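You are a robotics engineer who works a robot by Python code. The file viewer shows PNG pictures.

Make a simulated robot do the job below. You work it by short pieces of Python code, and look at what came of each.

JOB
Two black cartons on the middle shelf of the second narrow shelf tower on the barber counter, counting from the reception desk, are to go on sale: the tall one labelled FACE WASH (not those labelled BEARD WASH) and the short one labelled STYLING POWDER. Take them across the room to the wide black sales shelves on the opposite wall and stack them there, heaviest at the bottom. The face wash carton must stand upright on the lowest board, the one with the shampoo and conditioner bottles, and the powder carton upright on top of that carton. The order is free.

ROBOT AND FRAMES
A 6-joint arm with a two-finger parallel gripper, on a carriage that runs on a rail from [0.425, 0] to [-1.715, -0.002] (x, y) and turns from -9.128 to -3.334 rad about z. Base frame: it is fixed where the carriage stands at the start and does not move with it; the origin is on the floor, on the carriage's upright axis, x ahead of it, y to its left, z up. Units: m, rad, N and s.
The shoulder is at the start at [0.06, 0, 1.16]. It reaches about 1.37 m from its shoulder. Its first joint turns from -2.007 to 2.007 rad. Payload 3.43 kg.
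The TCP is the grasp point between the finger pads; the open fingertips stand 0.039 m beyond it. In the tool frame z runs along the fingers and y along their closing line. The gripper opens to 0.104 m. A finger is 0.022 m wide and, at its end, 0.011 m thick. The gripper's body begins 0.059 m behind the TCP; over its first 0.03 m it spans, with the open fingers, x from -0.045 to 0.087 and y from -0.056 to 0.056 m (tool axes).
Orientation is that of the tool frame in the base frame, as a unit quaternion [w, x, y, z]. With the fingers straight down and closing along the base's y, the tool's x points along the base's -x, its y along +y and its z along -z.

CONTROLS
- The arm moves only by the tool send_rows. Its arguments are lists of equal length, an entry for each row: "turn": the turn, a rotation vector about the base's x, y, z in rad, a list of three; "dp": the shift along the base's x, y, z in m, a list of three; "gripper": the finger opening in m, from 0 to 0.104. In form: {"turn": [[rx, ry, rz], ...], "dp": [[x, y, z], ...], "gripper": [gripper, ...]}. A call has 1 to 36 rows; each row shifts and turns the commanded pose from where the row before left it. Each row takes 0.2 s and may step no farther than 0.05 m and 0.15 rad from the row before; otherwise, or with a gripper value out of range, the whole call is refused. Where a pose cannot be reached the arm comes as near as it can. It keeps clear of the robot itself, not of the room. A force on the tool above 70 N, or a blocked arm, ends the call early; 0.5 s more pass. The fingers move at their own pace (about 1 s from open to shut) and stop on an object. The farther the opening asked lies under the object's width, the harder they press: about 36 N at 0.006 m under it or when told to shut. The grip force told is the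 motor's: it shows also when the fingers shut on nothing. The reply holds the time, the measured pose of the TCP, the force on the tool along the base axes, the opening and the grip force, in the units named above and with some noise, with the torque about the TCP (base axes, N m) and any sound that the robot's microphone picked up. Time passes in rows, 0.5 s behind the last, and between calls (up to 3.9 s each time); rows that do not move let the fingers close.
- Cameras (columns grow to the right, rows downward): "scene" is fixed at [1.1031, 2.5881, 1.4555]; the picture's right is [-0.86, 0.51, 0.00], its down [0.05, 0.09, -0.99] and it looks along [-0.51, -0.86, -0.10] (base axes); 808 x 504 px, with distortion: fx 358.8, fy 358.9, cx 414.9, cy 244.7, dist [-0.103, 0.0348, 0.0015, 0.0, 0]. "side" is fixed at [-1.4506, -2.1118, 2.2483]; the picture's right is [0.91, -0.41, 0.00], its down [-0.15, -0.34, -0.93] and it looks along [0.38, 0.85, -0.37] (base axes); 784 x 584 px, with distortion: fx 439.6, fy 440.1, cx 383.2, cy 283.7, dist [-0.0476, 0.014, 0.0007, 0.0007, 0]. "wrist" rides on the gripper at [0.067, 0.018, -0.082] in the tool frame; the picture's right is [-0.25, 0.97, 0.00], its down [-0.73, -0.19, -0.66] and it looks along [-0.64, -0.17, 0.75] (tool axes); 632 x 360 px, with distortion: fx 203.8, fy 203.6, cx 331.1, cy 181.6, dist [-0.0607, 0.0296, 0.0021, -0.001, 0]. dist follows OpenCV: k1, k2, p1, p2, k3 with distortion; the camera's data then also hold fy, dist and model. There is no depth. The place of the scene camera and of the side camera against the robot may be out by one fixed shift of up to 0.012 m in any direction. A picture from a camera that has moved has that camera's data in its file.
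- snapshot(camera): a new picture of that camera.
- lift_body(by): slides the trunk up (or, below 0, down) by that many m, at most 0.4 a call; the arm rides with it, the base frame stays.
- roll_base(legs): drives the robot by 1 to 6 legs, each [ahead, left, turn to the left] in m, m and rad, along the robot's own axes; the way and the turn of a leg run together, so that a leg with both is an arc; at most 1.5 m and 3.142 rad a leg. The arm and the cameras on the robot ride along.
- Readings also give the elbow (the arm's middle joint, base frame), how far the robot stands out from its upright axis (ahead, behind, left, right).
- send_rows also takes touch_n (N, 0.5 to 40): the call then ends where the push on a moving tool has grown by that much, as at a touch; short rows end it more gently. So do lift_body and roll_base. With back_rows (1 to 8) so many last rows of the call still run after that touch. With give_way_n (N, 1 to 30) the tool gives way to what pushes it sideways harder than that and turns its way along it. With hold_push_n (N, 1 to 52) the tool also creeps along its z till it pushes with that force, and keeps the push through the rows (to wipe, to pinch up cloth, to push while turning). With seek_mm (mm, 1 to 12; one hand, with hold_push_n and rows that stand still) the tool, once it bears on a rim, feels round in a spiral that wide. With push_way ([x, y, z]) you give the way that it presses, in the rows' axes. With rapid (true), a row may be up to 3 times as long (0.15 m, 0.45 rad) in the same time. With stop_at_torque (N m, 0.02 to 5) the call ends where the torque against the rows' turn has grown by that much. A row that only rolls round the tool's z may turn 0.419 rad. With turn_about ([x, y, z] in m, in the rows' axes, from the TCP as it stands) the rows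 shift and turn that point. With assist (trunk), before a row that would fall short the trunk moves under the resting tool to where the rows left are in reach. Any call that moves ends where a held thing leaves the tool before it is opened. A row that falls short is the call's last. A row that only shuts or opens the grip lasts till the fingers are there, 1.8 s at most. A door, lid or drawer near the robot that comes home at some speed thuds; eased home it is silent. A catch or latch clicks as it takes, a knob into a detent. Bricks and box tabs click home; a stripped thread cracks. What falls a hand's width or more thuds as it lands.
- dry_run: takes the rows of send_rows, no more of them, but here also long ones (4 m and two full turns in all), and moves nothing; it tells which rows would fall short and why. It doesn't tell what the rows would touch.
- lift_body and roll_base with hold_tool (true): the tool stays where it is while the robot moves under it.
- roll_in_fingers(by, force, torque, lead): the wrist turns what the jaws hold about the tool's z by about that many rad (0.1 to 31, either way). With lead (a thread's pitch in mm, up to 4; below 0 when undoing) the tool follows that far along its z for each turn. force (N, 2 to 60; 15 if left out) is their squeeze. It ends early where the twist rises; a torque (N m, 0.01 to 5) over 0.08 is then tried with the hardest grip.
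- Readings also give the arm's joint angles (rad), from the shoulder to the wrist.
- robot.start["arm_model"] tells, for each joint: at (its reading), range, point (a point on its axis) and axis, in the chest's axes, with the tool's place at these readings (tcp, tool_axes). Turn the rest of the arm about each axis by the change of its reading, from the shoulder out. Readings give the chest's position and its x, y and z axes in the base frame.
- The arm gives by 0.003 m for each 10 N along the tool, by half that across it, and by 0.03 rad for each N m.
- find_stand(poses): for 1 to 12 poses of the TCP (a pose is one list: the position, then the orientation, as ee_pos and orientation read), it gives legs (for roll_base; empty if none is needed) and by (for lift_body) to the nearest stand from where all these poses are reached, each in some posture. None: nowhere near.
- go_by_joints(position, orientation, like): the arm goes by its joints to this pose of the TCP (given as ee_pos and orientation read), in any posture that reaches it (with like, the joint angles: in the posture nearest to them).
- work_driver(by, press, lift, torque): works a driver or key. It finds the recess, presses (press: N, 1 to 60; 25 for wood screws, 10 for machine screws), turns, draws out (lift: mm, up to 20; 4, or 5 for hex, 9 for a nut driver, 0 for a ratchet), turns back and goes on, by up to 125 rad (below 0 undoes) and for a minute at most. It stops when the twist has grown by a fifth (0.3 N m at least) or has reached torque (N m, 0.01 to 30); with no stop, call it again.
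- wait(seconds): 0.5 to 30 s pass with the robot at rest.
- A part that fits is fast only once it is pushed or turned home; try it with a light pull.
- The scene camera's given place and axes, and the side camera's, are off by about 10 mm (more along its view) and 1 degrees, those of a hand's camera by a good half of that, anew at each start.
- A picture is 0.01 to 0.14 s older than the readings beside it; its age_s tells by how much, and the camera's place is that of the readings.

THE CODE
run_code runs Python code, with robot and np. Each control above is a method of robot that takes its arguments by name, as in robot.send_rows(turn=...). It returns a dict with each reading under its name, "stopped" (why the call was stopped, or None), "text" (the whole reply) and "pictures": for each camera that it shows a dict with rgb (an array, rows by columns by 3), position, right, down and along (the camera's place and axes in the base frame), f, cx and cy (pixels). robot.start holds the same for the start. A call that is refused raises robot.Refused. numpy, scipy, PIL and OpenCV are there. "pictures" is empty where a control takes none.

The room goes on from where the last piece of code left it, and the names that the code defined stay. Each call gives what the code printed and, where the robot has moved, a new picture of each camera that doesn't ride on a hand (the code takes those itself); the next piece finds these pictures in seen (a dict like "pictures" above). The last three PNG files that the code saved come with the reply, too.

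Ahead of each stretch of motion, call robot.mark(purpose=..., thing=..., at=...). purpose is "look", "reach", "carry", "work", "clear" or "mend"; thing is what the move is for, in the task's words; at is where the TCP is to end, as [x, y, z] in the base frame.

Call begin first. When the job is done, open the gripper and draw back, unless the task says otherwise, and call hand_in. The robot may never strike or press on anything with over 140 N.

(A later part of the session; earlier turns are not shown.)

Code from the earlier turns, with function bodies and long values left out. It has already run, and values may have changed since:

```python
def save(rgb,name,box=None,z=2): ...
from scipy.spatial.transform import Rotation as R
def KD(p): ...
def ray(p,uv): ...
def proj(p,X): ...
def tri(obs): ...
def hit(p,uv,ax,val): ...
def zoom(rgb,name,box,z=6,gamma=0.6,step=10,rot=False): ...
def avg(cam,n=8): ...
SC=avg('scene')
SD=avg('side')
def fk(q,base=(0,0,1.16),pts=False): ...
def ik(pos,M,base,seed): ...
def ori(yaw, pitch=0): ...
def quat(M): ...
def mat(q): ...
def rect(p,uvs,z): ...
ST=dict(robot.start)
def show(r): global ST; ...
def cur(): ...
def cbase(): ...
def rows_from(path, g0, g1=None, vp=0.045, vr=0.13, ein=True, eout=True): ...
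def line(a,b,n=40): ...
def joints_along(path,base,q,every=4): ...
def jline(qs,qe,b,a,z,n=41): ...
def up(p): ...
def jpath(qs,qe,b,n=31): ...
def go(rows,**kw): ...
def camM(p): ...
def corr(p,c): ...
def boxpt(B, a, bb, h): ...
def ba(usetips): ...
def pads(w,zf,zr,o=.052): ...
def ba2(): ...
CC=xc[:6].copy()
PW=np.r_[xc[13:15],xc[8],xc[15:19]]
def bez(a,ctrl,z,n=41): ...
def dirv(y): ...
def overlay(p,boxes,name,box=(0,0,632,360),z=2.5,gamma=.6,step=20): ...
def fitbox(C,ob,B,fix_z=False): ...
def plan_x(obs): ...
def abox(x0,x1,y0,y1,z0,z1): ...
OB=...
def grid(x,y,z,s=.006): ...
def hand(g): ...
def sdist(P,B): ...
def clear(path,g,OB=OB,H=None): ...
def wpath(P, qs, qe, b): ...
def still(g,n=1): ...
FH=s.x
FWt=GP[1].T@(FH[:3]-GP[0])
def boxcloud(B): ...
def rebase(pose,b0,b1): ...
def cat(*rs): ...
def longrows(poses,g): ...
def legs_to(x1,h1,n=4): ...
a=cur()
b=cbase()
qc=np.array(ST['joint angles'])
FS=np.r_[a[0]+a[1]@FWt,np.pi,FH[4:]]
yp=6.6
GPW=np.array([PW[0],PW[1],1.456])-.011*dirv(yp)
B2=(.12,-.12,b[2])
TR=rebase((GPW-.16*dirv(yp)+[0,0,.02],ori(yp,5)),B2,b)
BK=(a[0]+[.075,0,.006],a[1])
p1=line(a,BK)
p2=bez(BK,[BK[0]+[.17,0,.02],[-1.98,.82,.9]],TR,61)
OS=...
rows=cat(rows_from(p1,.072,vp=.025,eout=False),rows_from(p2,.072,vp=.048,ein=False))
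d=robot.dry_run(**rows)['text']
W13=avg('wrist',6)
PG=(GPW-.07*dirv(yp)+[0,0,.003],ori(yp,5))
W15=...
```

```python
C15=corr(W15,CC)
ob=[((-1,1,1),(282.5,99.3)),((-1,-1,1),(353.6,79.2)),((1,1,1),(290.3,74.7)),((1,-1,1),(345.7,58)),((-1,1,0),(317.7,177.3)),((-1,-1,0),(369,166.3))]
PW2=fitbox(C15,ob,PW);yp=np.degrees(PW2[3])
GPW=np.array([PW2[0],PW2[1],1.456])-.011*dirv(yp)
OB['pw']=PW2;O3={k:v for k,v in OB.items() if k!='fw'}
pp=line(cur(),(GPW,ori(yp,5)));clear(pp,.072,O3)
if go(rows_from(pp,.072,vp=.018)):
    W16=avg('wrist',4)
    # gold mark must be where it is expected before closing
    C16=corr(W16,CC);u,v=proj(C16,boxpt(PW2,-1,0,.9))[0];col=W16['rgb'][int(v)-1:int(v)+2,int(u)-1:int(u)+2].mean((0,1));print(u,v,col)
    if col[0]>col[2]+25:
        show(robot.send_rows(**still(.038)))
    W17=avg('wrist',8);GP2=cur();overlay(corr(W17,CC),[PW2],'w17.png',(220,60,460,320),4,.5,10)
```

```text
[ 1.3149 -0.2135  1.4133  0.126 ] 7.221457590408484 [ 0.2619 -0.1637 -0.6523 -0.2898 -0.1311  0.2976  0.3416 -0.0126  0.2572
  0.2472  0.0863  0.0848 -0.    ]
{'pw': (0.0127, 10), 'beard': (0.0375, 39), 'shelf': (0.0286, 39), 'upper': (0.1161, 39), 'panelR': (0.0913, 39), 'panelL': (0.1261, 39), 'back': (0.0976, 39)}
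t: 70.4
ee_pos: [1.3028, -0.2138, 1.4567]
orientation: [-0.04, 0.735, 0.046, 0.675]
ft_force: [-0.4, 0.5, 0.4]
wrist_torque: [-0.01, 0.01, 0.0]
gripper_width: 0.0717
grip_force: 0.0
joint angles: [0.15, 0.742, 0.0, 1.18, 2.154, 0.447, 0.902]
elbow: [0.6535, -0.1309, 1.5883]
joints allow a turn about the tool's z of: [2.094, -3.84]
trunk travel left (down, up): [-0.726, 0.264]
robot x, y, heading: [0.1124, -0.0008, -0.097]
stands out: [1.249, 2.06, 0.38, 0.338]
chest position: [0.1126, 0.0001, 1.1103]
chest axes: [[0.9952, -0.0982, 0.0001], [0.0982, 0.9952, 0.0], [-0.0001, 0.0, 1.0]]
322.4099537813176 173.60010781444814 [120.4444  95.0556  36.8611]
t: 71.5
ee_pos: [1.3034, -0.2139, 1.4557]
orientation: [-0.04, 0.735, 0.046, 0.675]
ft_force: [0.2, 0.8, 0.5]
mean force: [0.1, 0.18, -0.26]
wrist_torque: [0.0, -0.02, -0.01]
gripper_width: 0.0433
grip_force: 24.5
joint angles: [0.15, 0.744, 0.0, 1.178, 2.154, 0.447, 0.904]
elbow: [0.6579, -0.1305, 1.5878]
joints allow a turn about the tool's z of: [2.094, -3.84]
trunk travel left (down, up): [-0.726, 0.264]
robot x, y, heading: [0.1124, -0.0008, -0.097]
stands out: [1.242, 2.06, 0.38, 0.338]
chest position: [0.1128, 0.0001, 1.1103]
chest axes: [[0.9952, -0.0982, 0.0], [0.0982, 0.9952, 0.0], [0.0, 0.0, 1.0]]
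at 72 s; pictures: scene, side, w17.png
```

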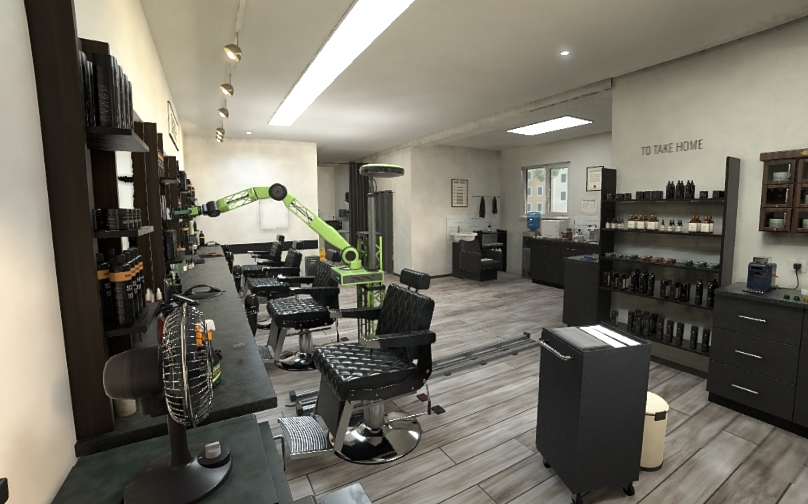

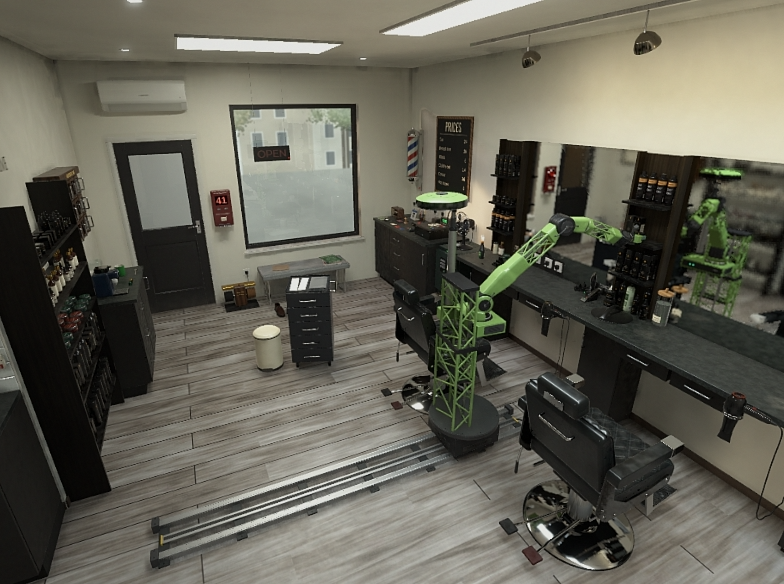

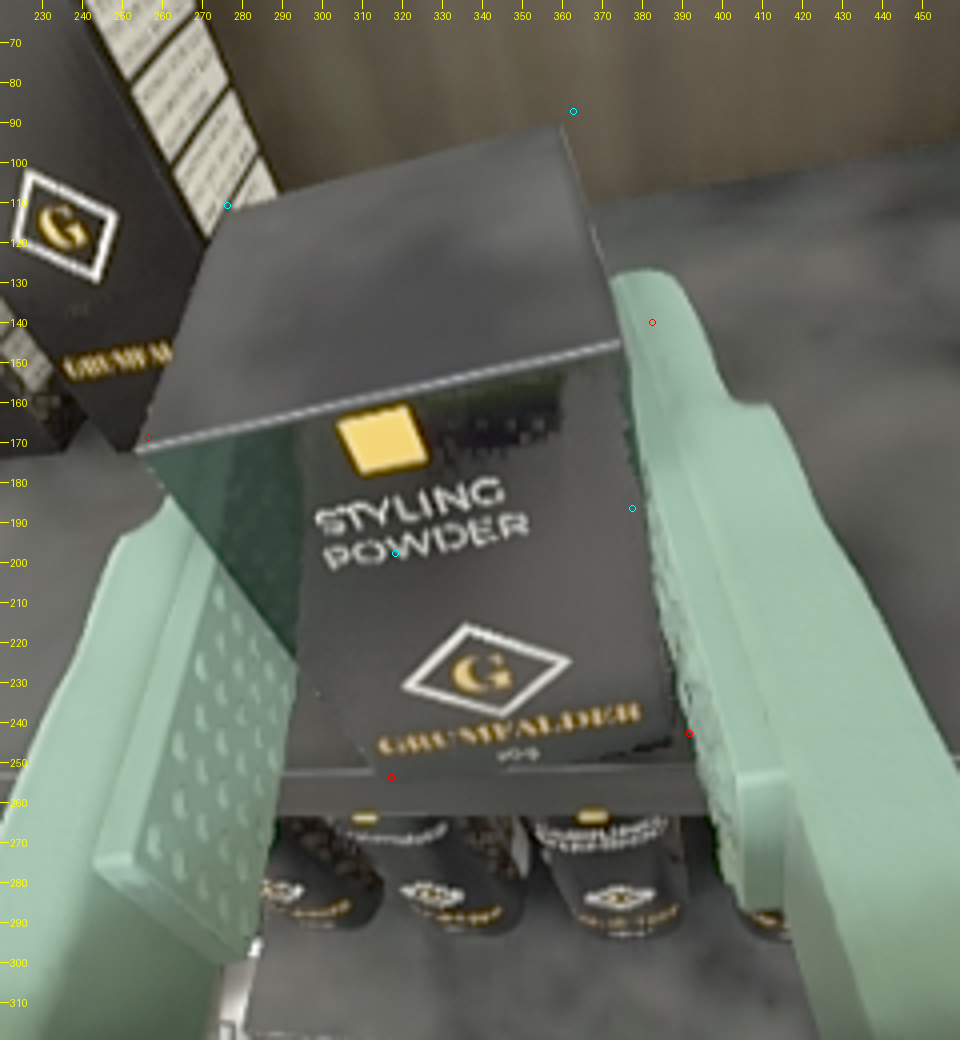

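```python
C17=corr(W17,CC)
obP=[((-1,1,1),(253.5,172.2)),((-1,-1,1),(375,145)),((1,1,1),(275,112.3)),((1,-1,1),(359.3,90.5)),((-1,1,0),(313.5,254.5)),((-1,-1,0),(387.5,244))]
PH=fitbox(C17,obP,PW2);PWt=GP2[1].T@(PH[:3]-GP2[0]);print(PWt,PH[:3]-GP2[0])
HC2=(boxcloud(PH)-GP2[0])@GP2[1]
a=cur();b=cbase();qc=np.array(ST['joint angles']);BP=(-1.50,2.1,b[2])
CARRY=rebase(((-2.0,.72,1.38),ori(165,5)),BP,b);print(CARRY[0])
r0=dict(turn=[[0,0,0]]*2,dp=[[0,0,.005],[-.004,0,.008]],gripper=[.038]*2)
UP=(a[0]+[-.004,0,.013],a[1]);OUT=(UP[0]-.06*dirv(yp)+[0,0,.004],a[1])
p1=line(UP,OUT,10)+bez(OUT,[OUT[0]-.12*dirv(yp)],CARRY)[1:]
O4={k:v for k,v in O3.items() if k!='pw'};clear(p1,.043,O4);clear(p1,.043,O4,HC2);joints_along(p1,b,qc,10)
robot.mark(purpose='carry',thing='STYLING POWDER carton',at=[-2.249,.709,.495])
if go(cat(r0,rows_from(p1,.038,vp=.035))):
    show(robot.roll_base(legs=legs_to(BP[0],BP[1])))
    W18=avg('wrist',6);overlay(corr(W18,CC),[FS],'w18.png')
```

```text
[ 1.3152 -0.2114  1.412   0.1099] 6.296970233314663 [-0.6575 -0.9112  0.2018 -0.1651 -0.4536  1.064   0.3522  0.5612  0.7688
 -0.4573  0.0365  0.3139 -0.    ]
[-0.0425 -0.0012  0.0156] [ 0.0118  0.0025 -0.0437]
[ 0.9892 -0.018   1.38  ]
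{'beard': (0.0431, 0), 'shelf': (0.0413, 0), 'upper': (0.1053, 0), 'panelR': (0.1079, 0), 'panelL': (0.1398, 0), 'back': (0.1041, 0)}
{'beard': (0.0524, 0), 'shelf': (0.012, 0), 'upper': (0.1616, 8), 'panelR': (0.121, 0), 'panelL': (0.1517, 0), 'back': (0.1124, 0)}
[ 1.2994 -0.2139  1.4687] [0.152  0.7293 1.1754 2.1245 0.4398 0.9349] 0.0
[ 1.2339 -0.2221  1.4726] [0.1825 0.6341 1.3625 2.209  0.5256 0.8211] 0.0
[ 1.1734 -0.2121  1.4657] [0.2226 0.5723 1.5016 2.0933 0.7021 0.8638] 0.0
[ 1.1114 -0.1729  1.4471] [0.23   0.5146 1.6586 2.0427 0.8593 0.8264] 0.0
[ 1.0478 -0.1045  1.417 ] [0.1974 0.4643 1.8329 2.0309 0.9902 0.7365] 0.0
[ 0.9892 -0.018   1.38  ] [0.1235 0.4332 1.9977 2.0543 1.0834 0.6184] 0.0
t: 75.2
ee_pos: [0.9871, -0.0204, 1.3785]
orientation: [-0.228, 0.694, 0.246, 0.637]
ft_force: [0.2, 0.0, -0.7]
wrist_torque: [0.05, 0.0, 0.0]
gripper_width: 0.0433
grip_force: 24.4
joint angles: [0.126, 0.436, 0.0, 2.0, 2.054, 1.091, 0.616]
elbow: [0.4976, -0.0807, 1.7183]
joints allow a turn about the tool's z of: [2.269, -3.491]
trunk travel left (down, up): [-0.726, 0.264]
robot x, y, heading: [0.1123, -0.0008, -0.097]
stands out: [0.917, 2.06, 0.38, 0.338]
chest position: [0.1128, -0.0, 1.1103]
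chest axes: [[0.9952, -0.0982, -0.0001], [0.0982, 0.9952, 0.0001], [0.0001, -0.0001, 1.0]]
t: 84.4
ee_pos: [-1.9869, 0.7215, 1.3784]
orientation: [-0.671, 0.098, 0.73, 0.089]
ft_force: [0.5, 0.1, -0.3]
wrist_torque: [-0.01, 0.0, -0.04]
gripper_width: 0.0433
grip_force: 24.1
joint angles: [0.126, 0.436, 0.0, 1.998, 2.053, 1.093, 0.618]
elbow: [-1.6521, 0.3556, 1.7189]
trunk travel left (down, up): [-0.726, 0.264]
robot x, y, heading: [-1.4957, -0.0048, 2.094]
stands out: [0.917, 1.186, 0.458, 1.931]
chest position: [-1.4937, -0.0021, 1.1111]
chest axes: [[-0.4986, 0.8668, 0.0], [-0.8668, -0.4986, 0.0], [0.0001, 0.0, 1.0]]
at 84 s; pictures: scene, side, w18.png
```

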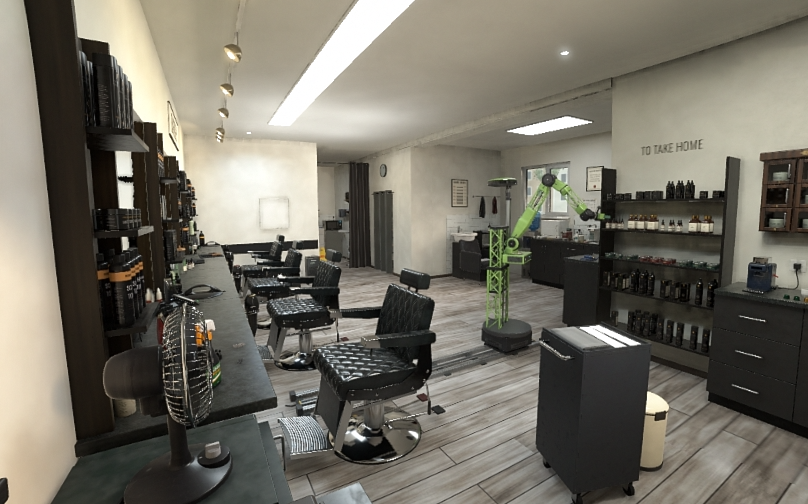

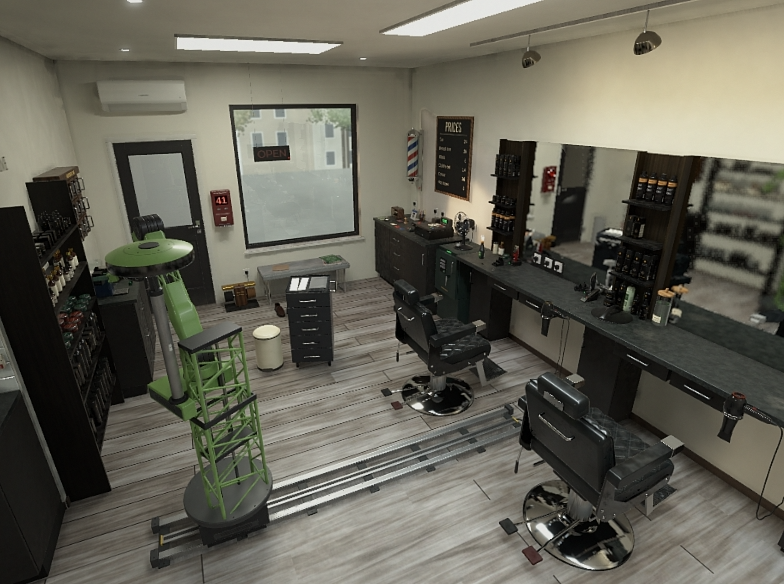

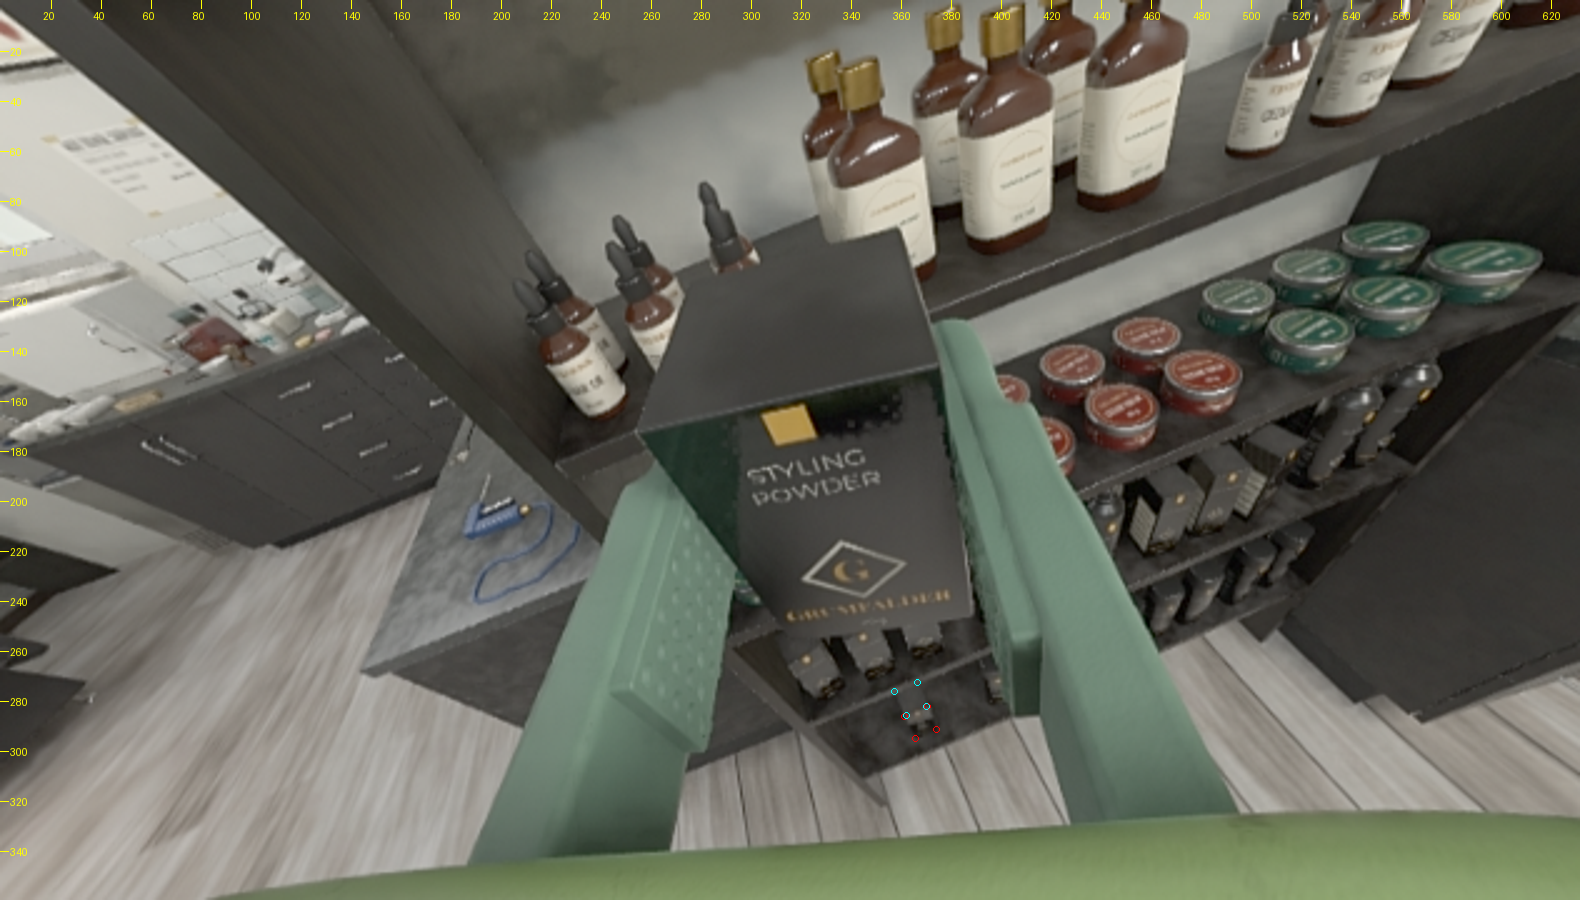

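```python
a=cur();b=cbase();qc=np.array(ST['joint angles'])
MU2=R.from_euler('z',np.pi-np.radians(6.8)).as_matrix()@GP2[1]
TGT=np.array([FS[0],FS[1],FS[2]+FS[6]])-MU2@PWt;print(TGT)
V4=(TGT+[.11,0,.028],MU2);V5=(TGT+[0,0,.02],MU2)
p1=bez(a,[[-2.03,.712,.75],[-2.05,.71,.53]],V4);p2=line(V4,V5,15)
clear(p1+p2,.043,OS);clear(p1+p2,.043,OS,HC2);joints_along(p1+p2,b,qc,14)
rows=cat(rows_from(p1,.038,vp=.047,eout=False),rows_from(p2,.038,vp=.028,ein=False));print(len(rows['dp']))
robot.mark(purpose='carry',thing='STYLING POWDER carton',at=TGT.tolist())
if go(rows):
    W19=avg('wrist',10);overlay(corr(W19,CC),[FS],'w19.png',(290,200,420,345),8,.5,10)
```

```text
[-2.2492  0.7099  0.4956]
{'fw': (0.0494, 55), 'board': (0.1741, 55), 'above': (0.0224, 54), 'panel': (0.082, 55), 'bottles': (0.0731, 55)}
{'fw': (0.02, 55), 'board': (0.1699, 55), 'above': (0.0814, 43), 'panel': (0.1222, 50), 'bottles': (0.1094, 48)}
[-1.9869  0.7215  1.3784] [0.1252 0.4342 2.0047 2.0548 1.0926 0.613 ] 0.0
[-2.0276  0.714   0.8603] [ 0.0835  1.1675  1.9921  2.1821  1.4967 -0.0151] 0.0
[-2.0751  0.7107  0.5923] [ 0.037   1.561   1.6045  2.135   1.4988 -0.0222] 0.0
[-2.147   0.7099  0.5231] [-0.0345  1.6738  1.3636  2.1144  1.4312  0.0861] 0.0
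[-2.2492  0.7099  0.5156] [-0.1387  1.7111  1.1837  2.1967  1.3374  0.1966] 0.0
25
t: 89.9
ee_pos: [-2.2498, 0.7094, 0.516]
orientation: [-0.677, -0.002, 0.736, -0.002]
ft_force: [0.9, -0.2, -0.8]
wrist_torque: [0.01, -0.03, -0.02]
gripper_width: 0.0433
grip_force: 24.3
joint angles: [-0.138, 1.712, 0.0, 1.178, 2.196, 1.337, 0.204]
elbow: [-1.9386, 0.587, 0.967]
joints allow a turn about the tool's z of: [2.793, -3.142]
trunk travel left (down, up): [-0.726, 0.264]
robot x, y, heading: [-1.4961, -0.0048, 2.094]
stands out: [1.036, 1.187, 0.458, 1.931]
chest position: [-1.4942, -0.002, 1.1111]
chest axes: [[-0.4987, 0.8668, -0.0001], [-0.8668, -0.4987, 0.0], [0.0, 0.0001, 1.0]]
at 90 s; pictures: scene, side, w19.png
```

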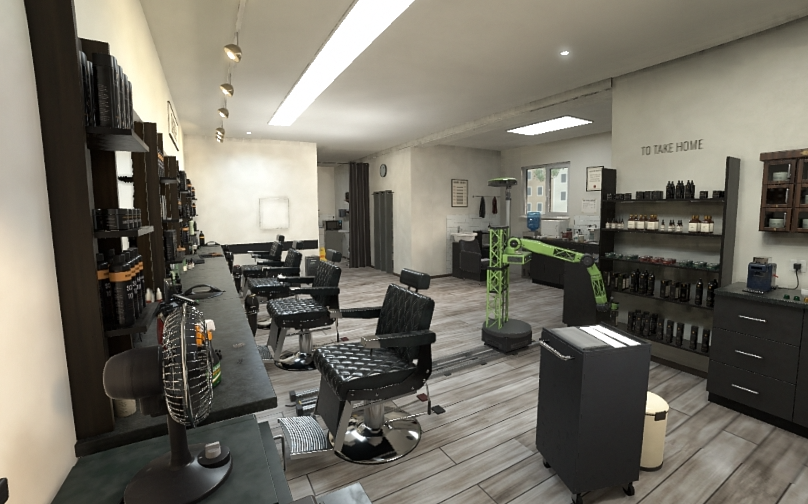

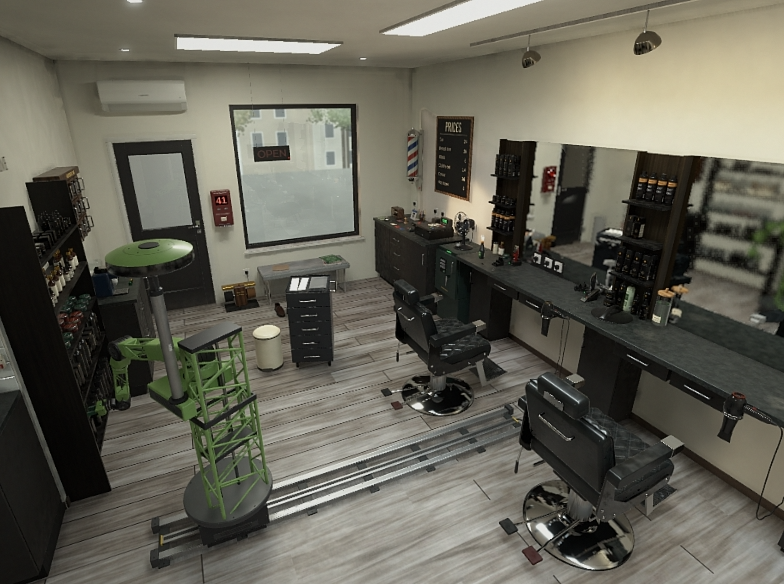

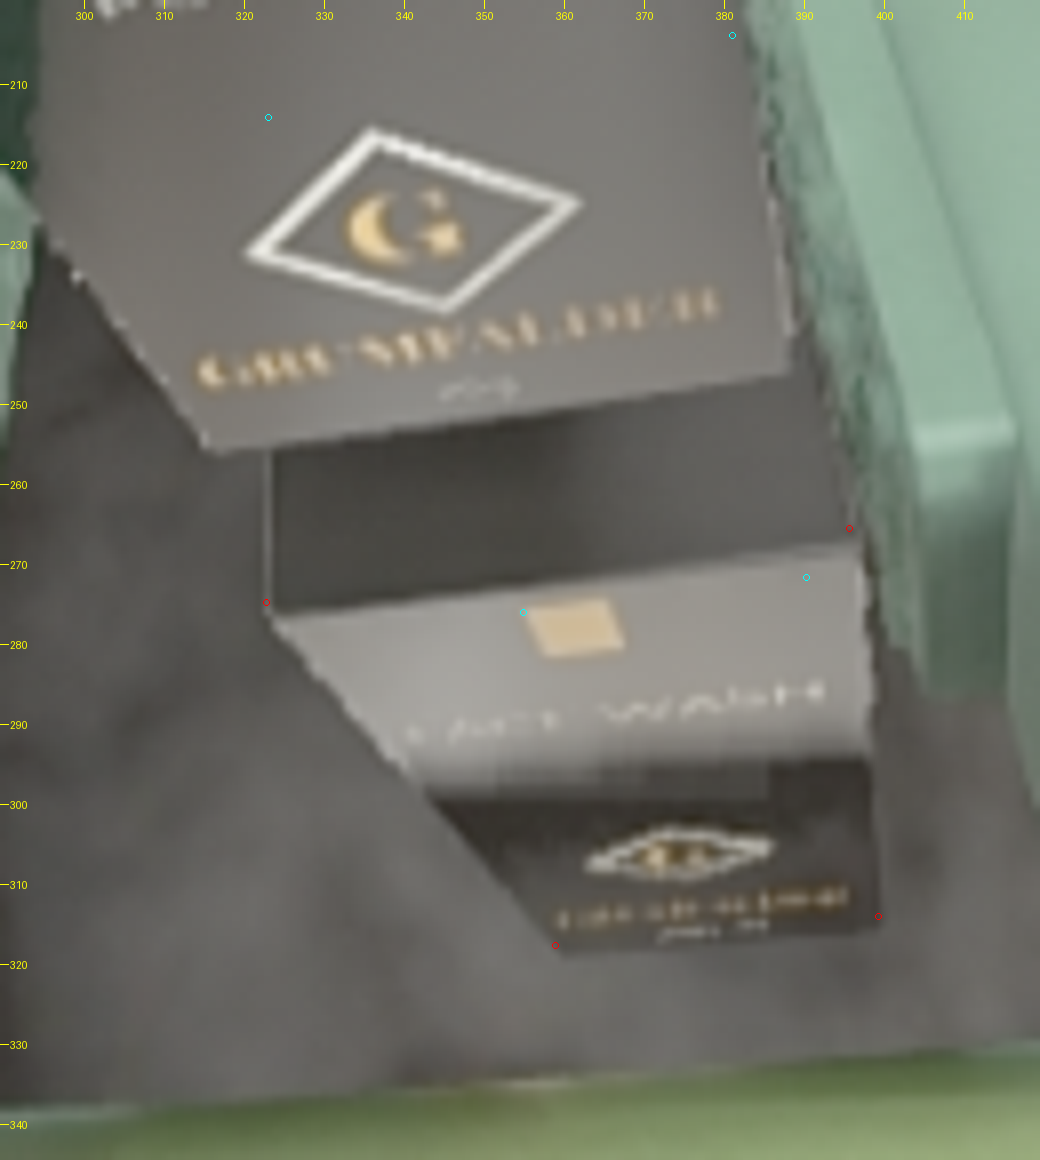

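```python
C19=corr(W19,CC)
obF=[((-1,1,1),(323,276.7)),((-1,-1,1),(397,268)),((-1,1,0),(359.7,319)),((-1,-1,0),(400,315.3))]
F19=fitbox(C19,obF,FS)
obP2=[((-1,1,1),(254.3,172.8)),((-1,-1,1),(375.3,145.3)),((1,1,1),(275,112.3)),((1,-1,1),(359.3,90.5)),((-1,1,0),(315.7,256)),((-1,-1,0),(388.7,246))]
P19=fitbox(C19,obP2,np.r_[FS[0],FS[1],.472,np.pi,PW[4:]])
off=F19[:2]-P19[:2];gap=P19[2]-F19[2]-F19[6];print('offset',off,'gap',gap,'tilt',cur()[1]@GP2[1].T@[0,0,1])
if np.abs(off).max()<.005 and .016<gap<.026:
    dp=[[off[0]/3,off[1]/3,-.005]]*3+[[0,0,-.002]]+[[0,0,-.0008]]*13
    go(dict(turn=[[0,0,0]]*len(dp),dp=[list(map(float,d)) for d in dp],gripper=[.038]*len(dp)),touch_n=2.0)
    W20=avg('wrist',8);zoom(W20['rgb'],'w20.png',(230,70,440,345),4,gamma=.5)
```

```text
[-2.2596  0.7094  0.3028  3.1377] 179.77573271488757 [ 0.1669  0.0499 -0.0133 -0.1552 -0.312  -0.0489  0.0316  0.2488  0.    ]
[-2.2625  0.7086  0.4729  3.1336] 179.5393047397535 [-1.3087 -0.4427  0.9129 -0.0721 -0.2491  1.65    0.897   0.6072 -0.5322
 -0.9271  0.1409 -0.8695  0.    ]
offset [0.0029 0.0007] gap 0.02047701175753633 tilt [0.0018 0.0035 1.    ]
t: 92.6
ee_pos: [-2.2478, 0.7109, 0.4962]
orientation: [-0.677, -0.001, 0.736, -0.001]
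ft_force: [-0.3, -0.3, 0.4]
wrist_torque: [0.05, -0.03, -0.02]
gripper_width: 0.0433
grip_force: 23.9
joint angles: [-0.134, 1.745, 0.0, 1.136, 2.189, 1.332, 0.213]
elbow: [-1.9327, 0.5839, 0.945]
joints allow a turn about the tool's z of: [2.793, -3.142]
trunk travel left (down, up): [-0.726, 0.264]
robot x, y, heading: [-1.4961, -0.0048, 2.094]
stands out: [1.036, 1.187, 0.458, 1.931]
chest position: [-1.4942, -0.0021, 1.1111]
chest axes: [[-0.4988, 0.8667, 0.0], [-0.8667, -0.4988, 0.0], [0.0, 0.0, 1.0]]
stopped in row 11: the force on the tool changed by as much as was asked; the commanded pose now lies on the row's line, as far along as the tool got
at 93 s; pictures: scene, side, w20.png
```

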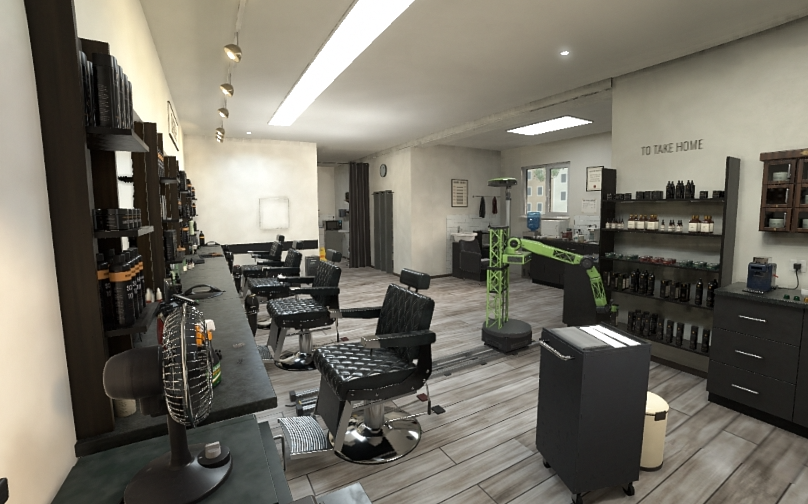

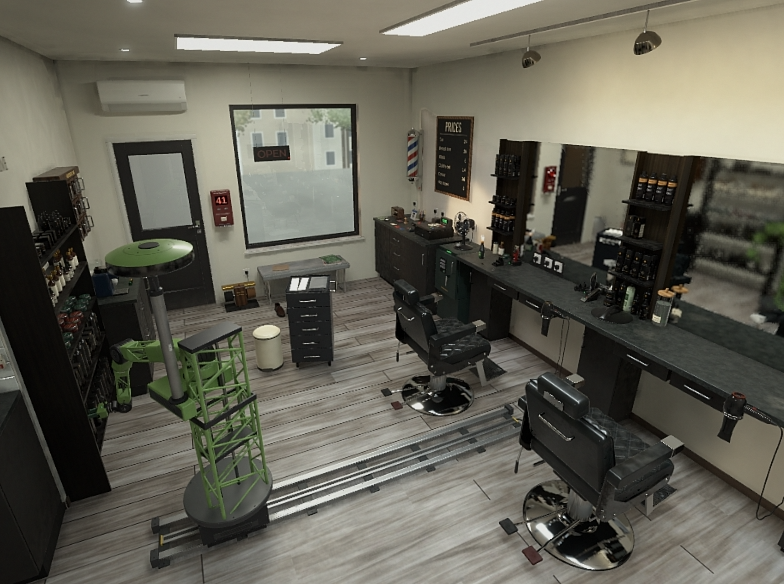

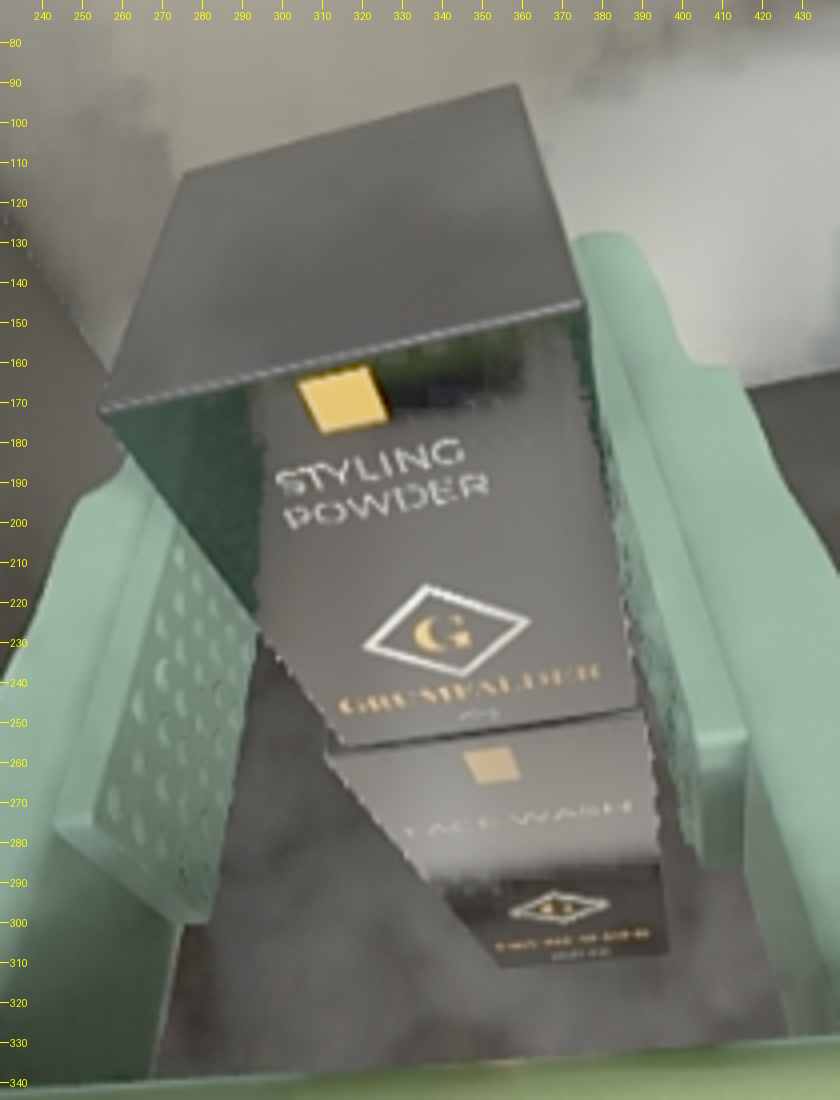

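```python
a=cur();END=(a[0]+[.20,0,.03],a[1])
robot.mark(purpose='clear',thing='STYLING POWDER carton',at=END[0].tolist())
go(cat(still(.075),rows_from(line(a,END),.075,vp=.03)))
W21=avg('wrist',10);PS=np.r_[F19[0],F19[1],F19[2]+F19[6],np.pi,PW[4:]]
overlay(corr(W21,CC),[F19,PS],'w21.png')
S4=avg('scene',8);S5=avg('side',8)
A=np.concatenate([SC['rgb'][160:380,570:750],S4['rgb'][160:380,570:750]],1);save(255*(A/255)**.6,'cmp1.png',z=4)
A=np.concatenate([SD['rgb'][140:340,570:710],S5['rgb'][140:340,570:710]],1);save(255*(A/255)**.6,'cmp2.png',z=4)
```

```text
t: 95.4
ee_pos: [-2.0469, 0.7139, 0.5246]
orientation: [-0.677, -0.001, 0.736, -0.001]
ft_force: [0.4, -0.3, 0.1]
wrist_torque: [0.01, -0.04, 0.01]
gripper_width: 0.0752
grip_force: 0.1
joint angles: [0.087, 1.66, 0.0, 1.478, 2.002, 1.485, 0.002]
elbow: [-1.811, 0.6723, 1.001]
joints allow a turn about the tool's z of: [2.967, -2.967]
trunk travel left (down, up): [-0.726, 0.264]
robot x, y, heading: [-1.4961, -0.0048, 2.094]
stands out: [0.953, 1.187, 0.458, 1.931]
chest position: [-1.4942, -0.0021, 1.1111]
chest axes: [[-0.4988, 0.8667, 0.0], [-0.8667, -0.4988, 0.0], [0.0, 0.0, 1.0]]
at 95 s; pictures: scene, side, w21.png, cmp1.png, cmp2.png
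```

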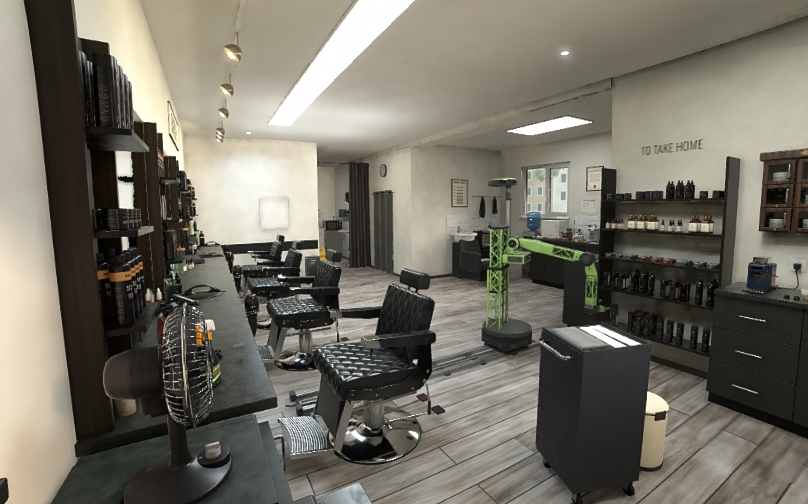

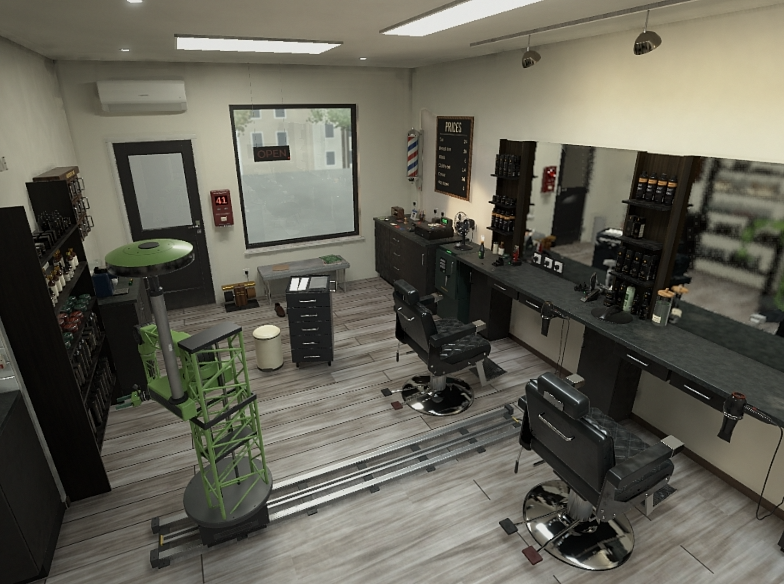

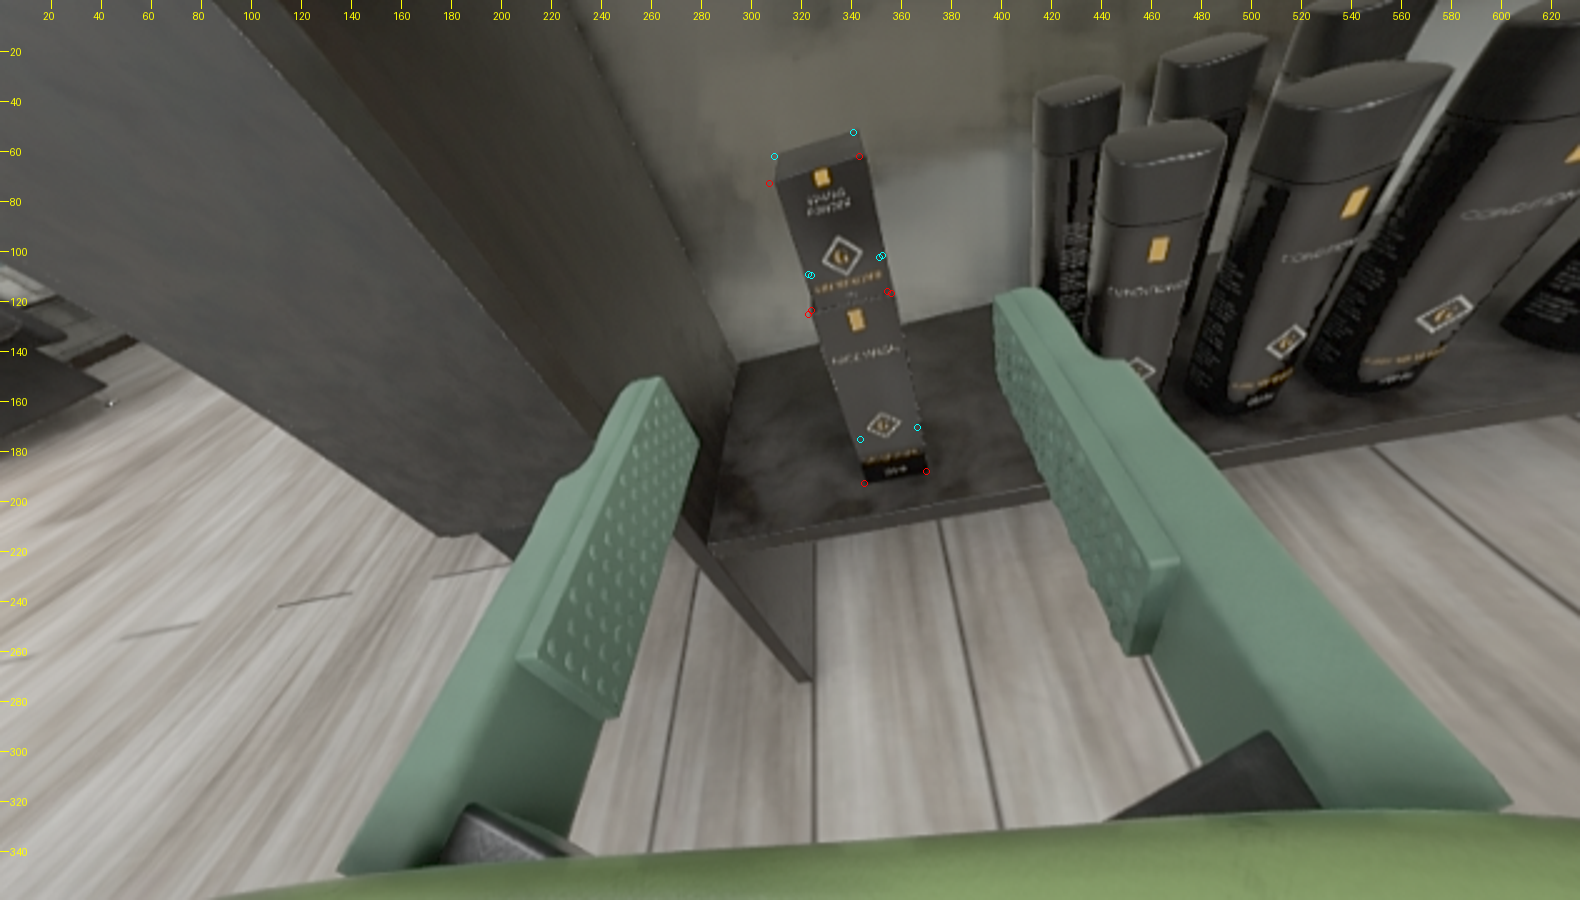

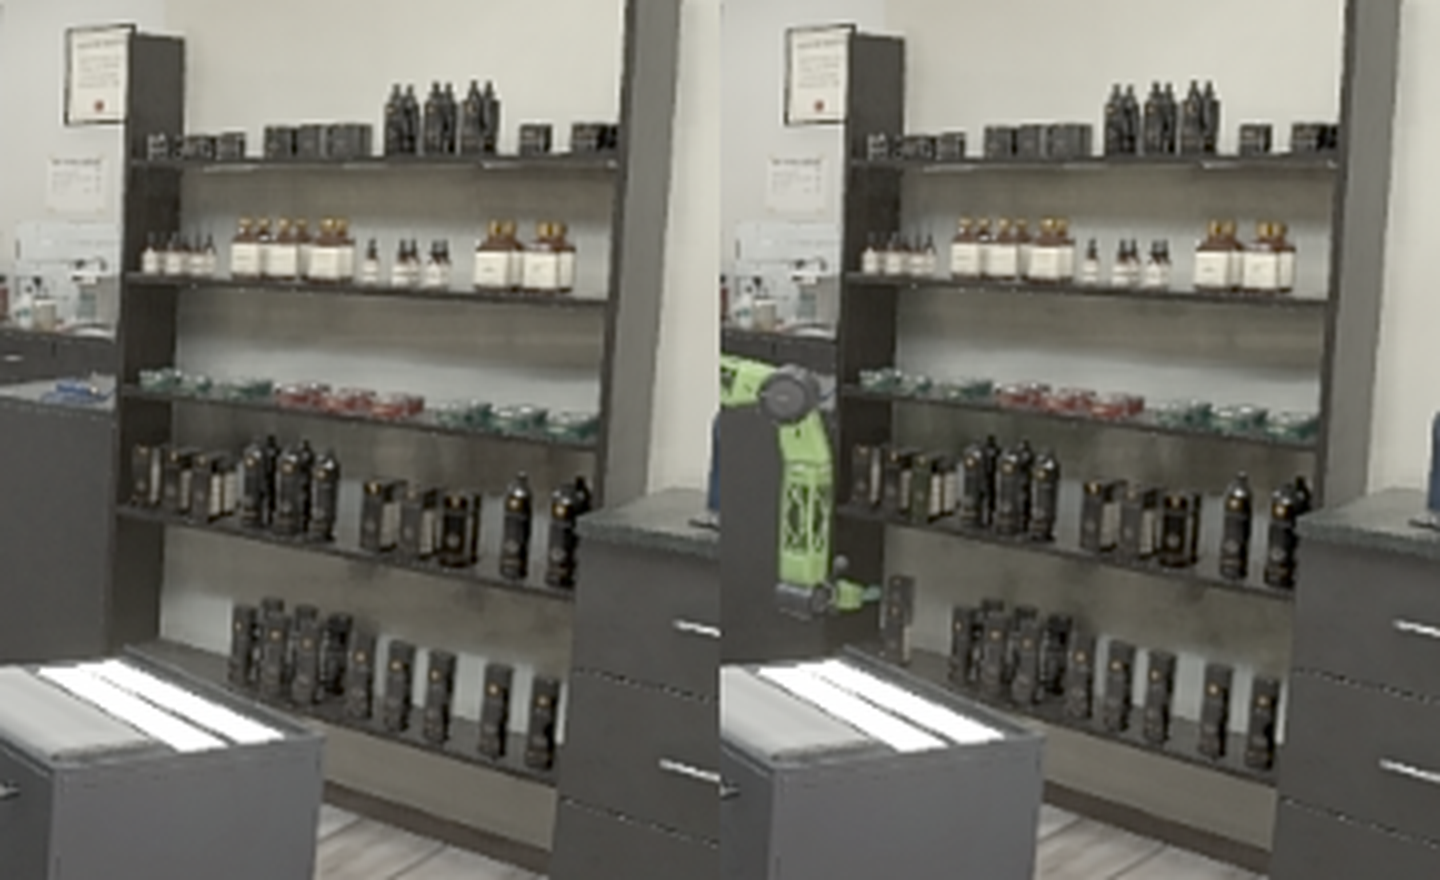

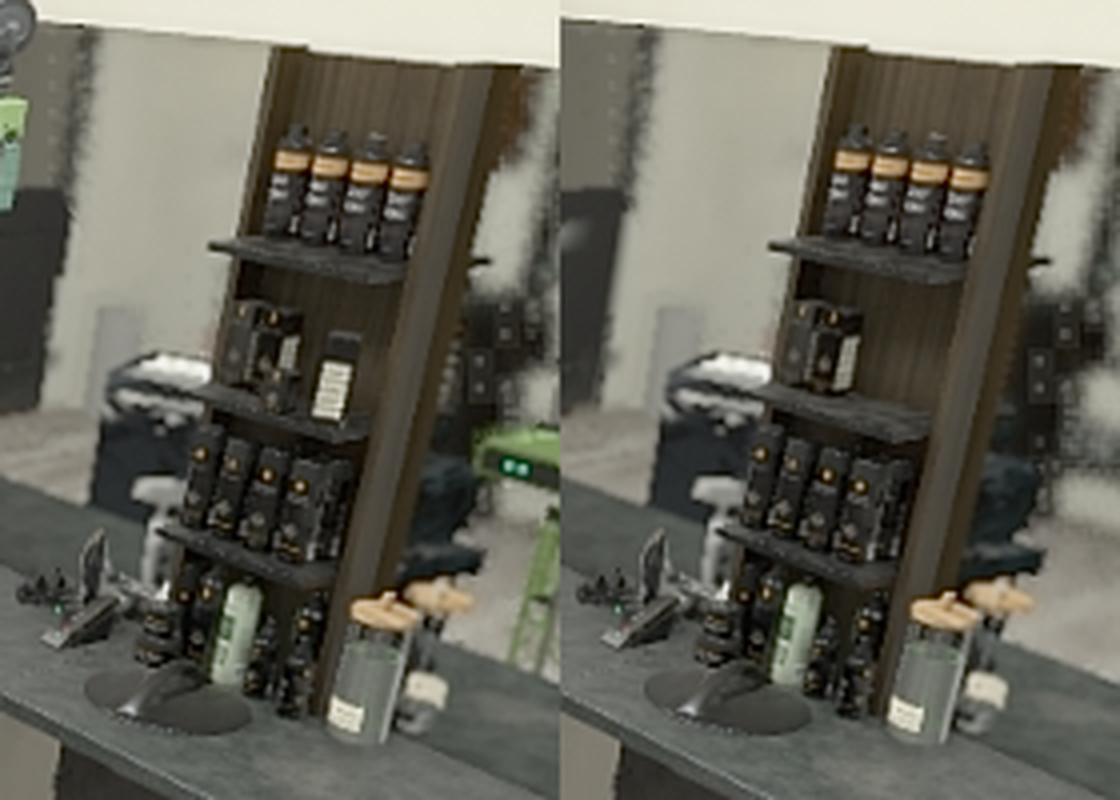

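Request:
hand_in()

```text
Handed in.
```

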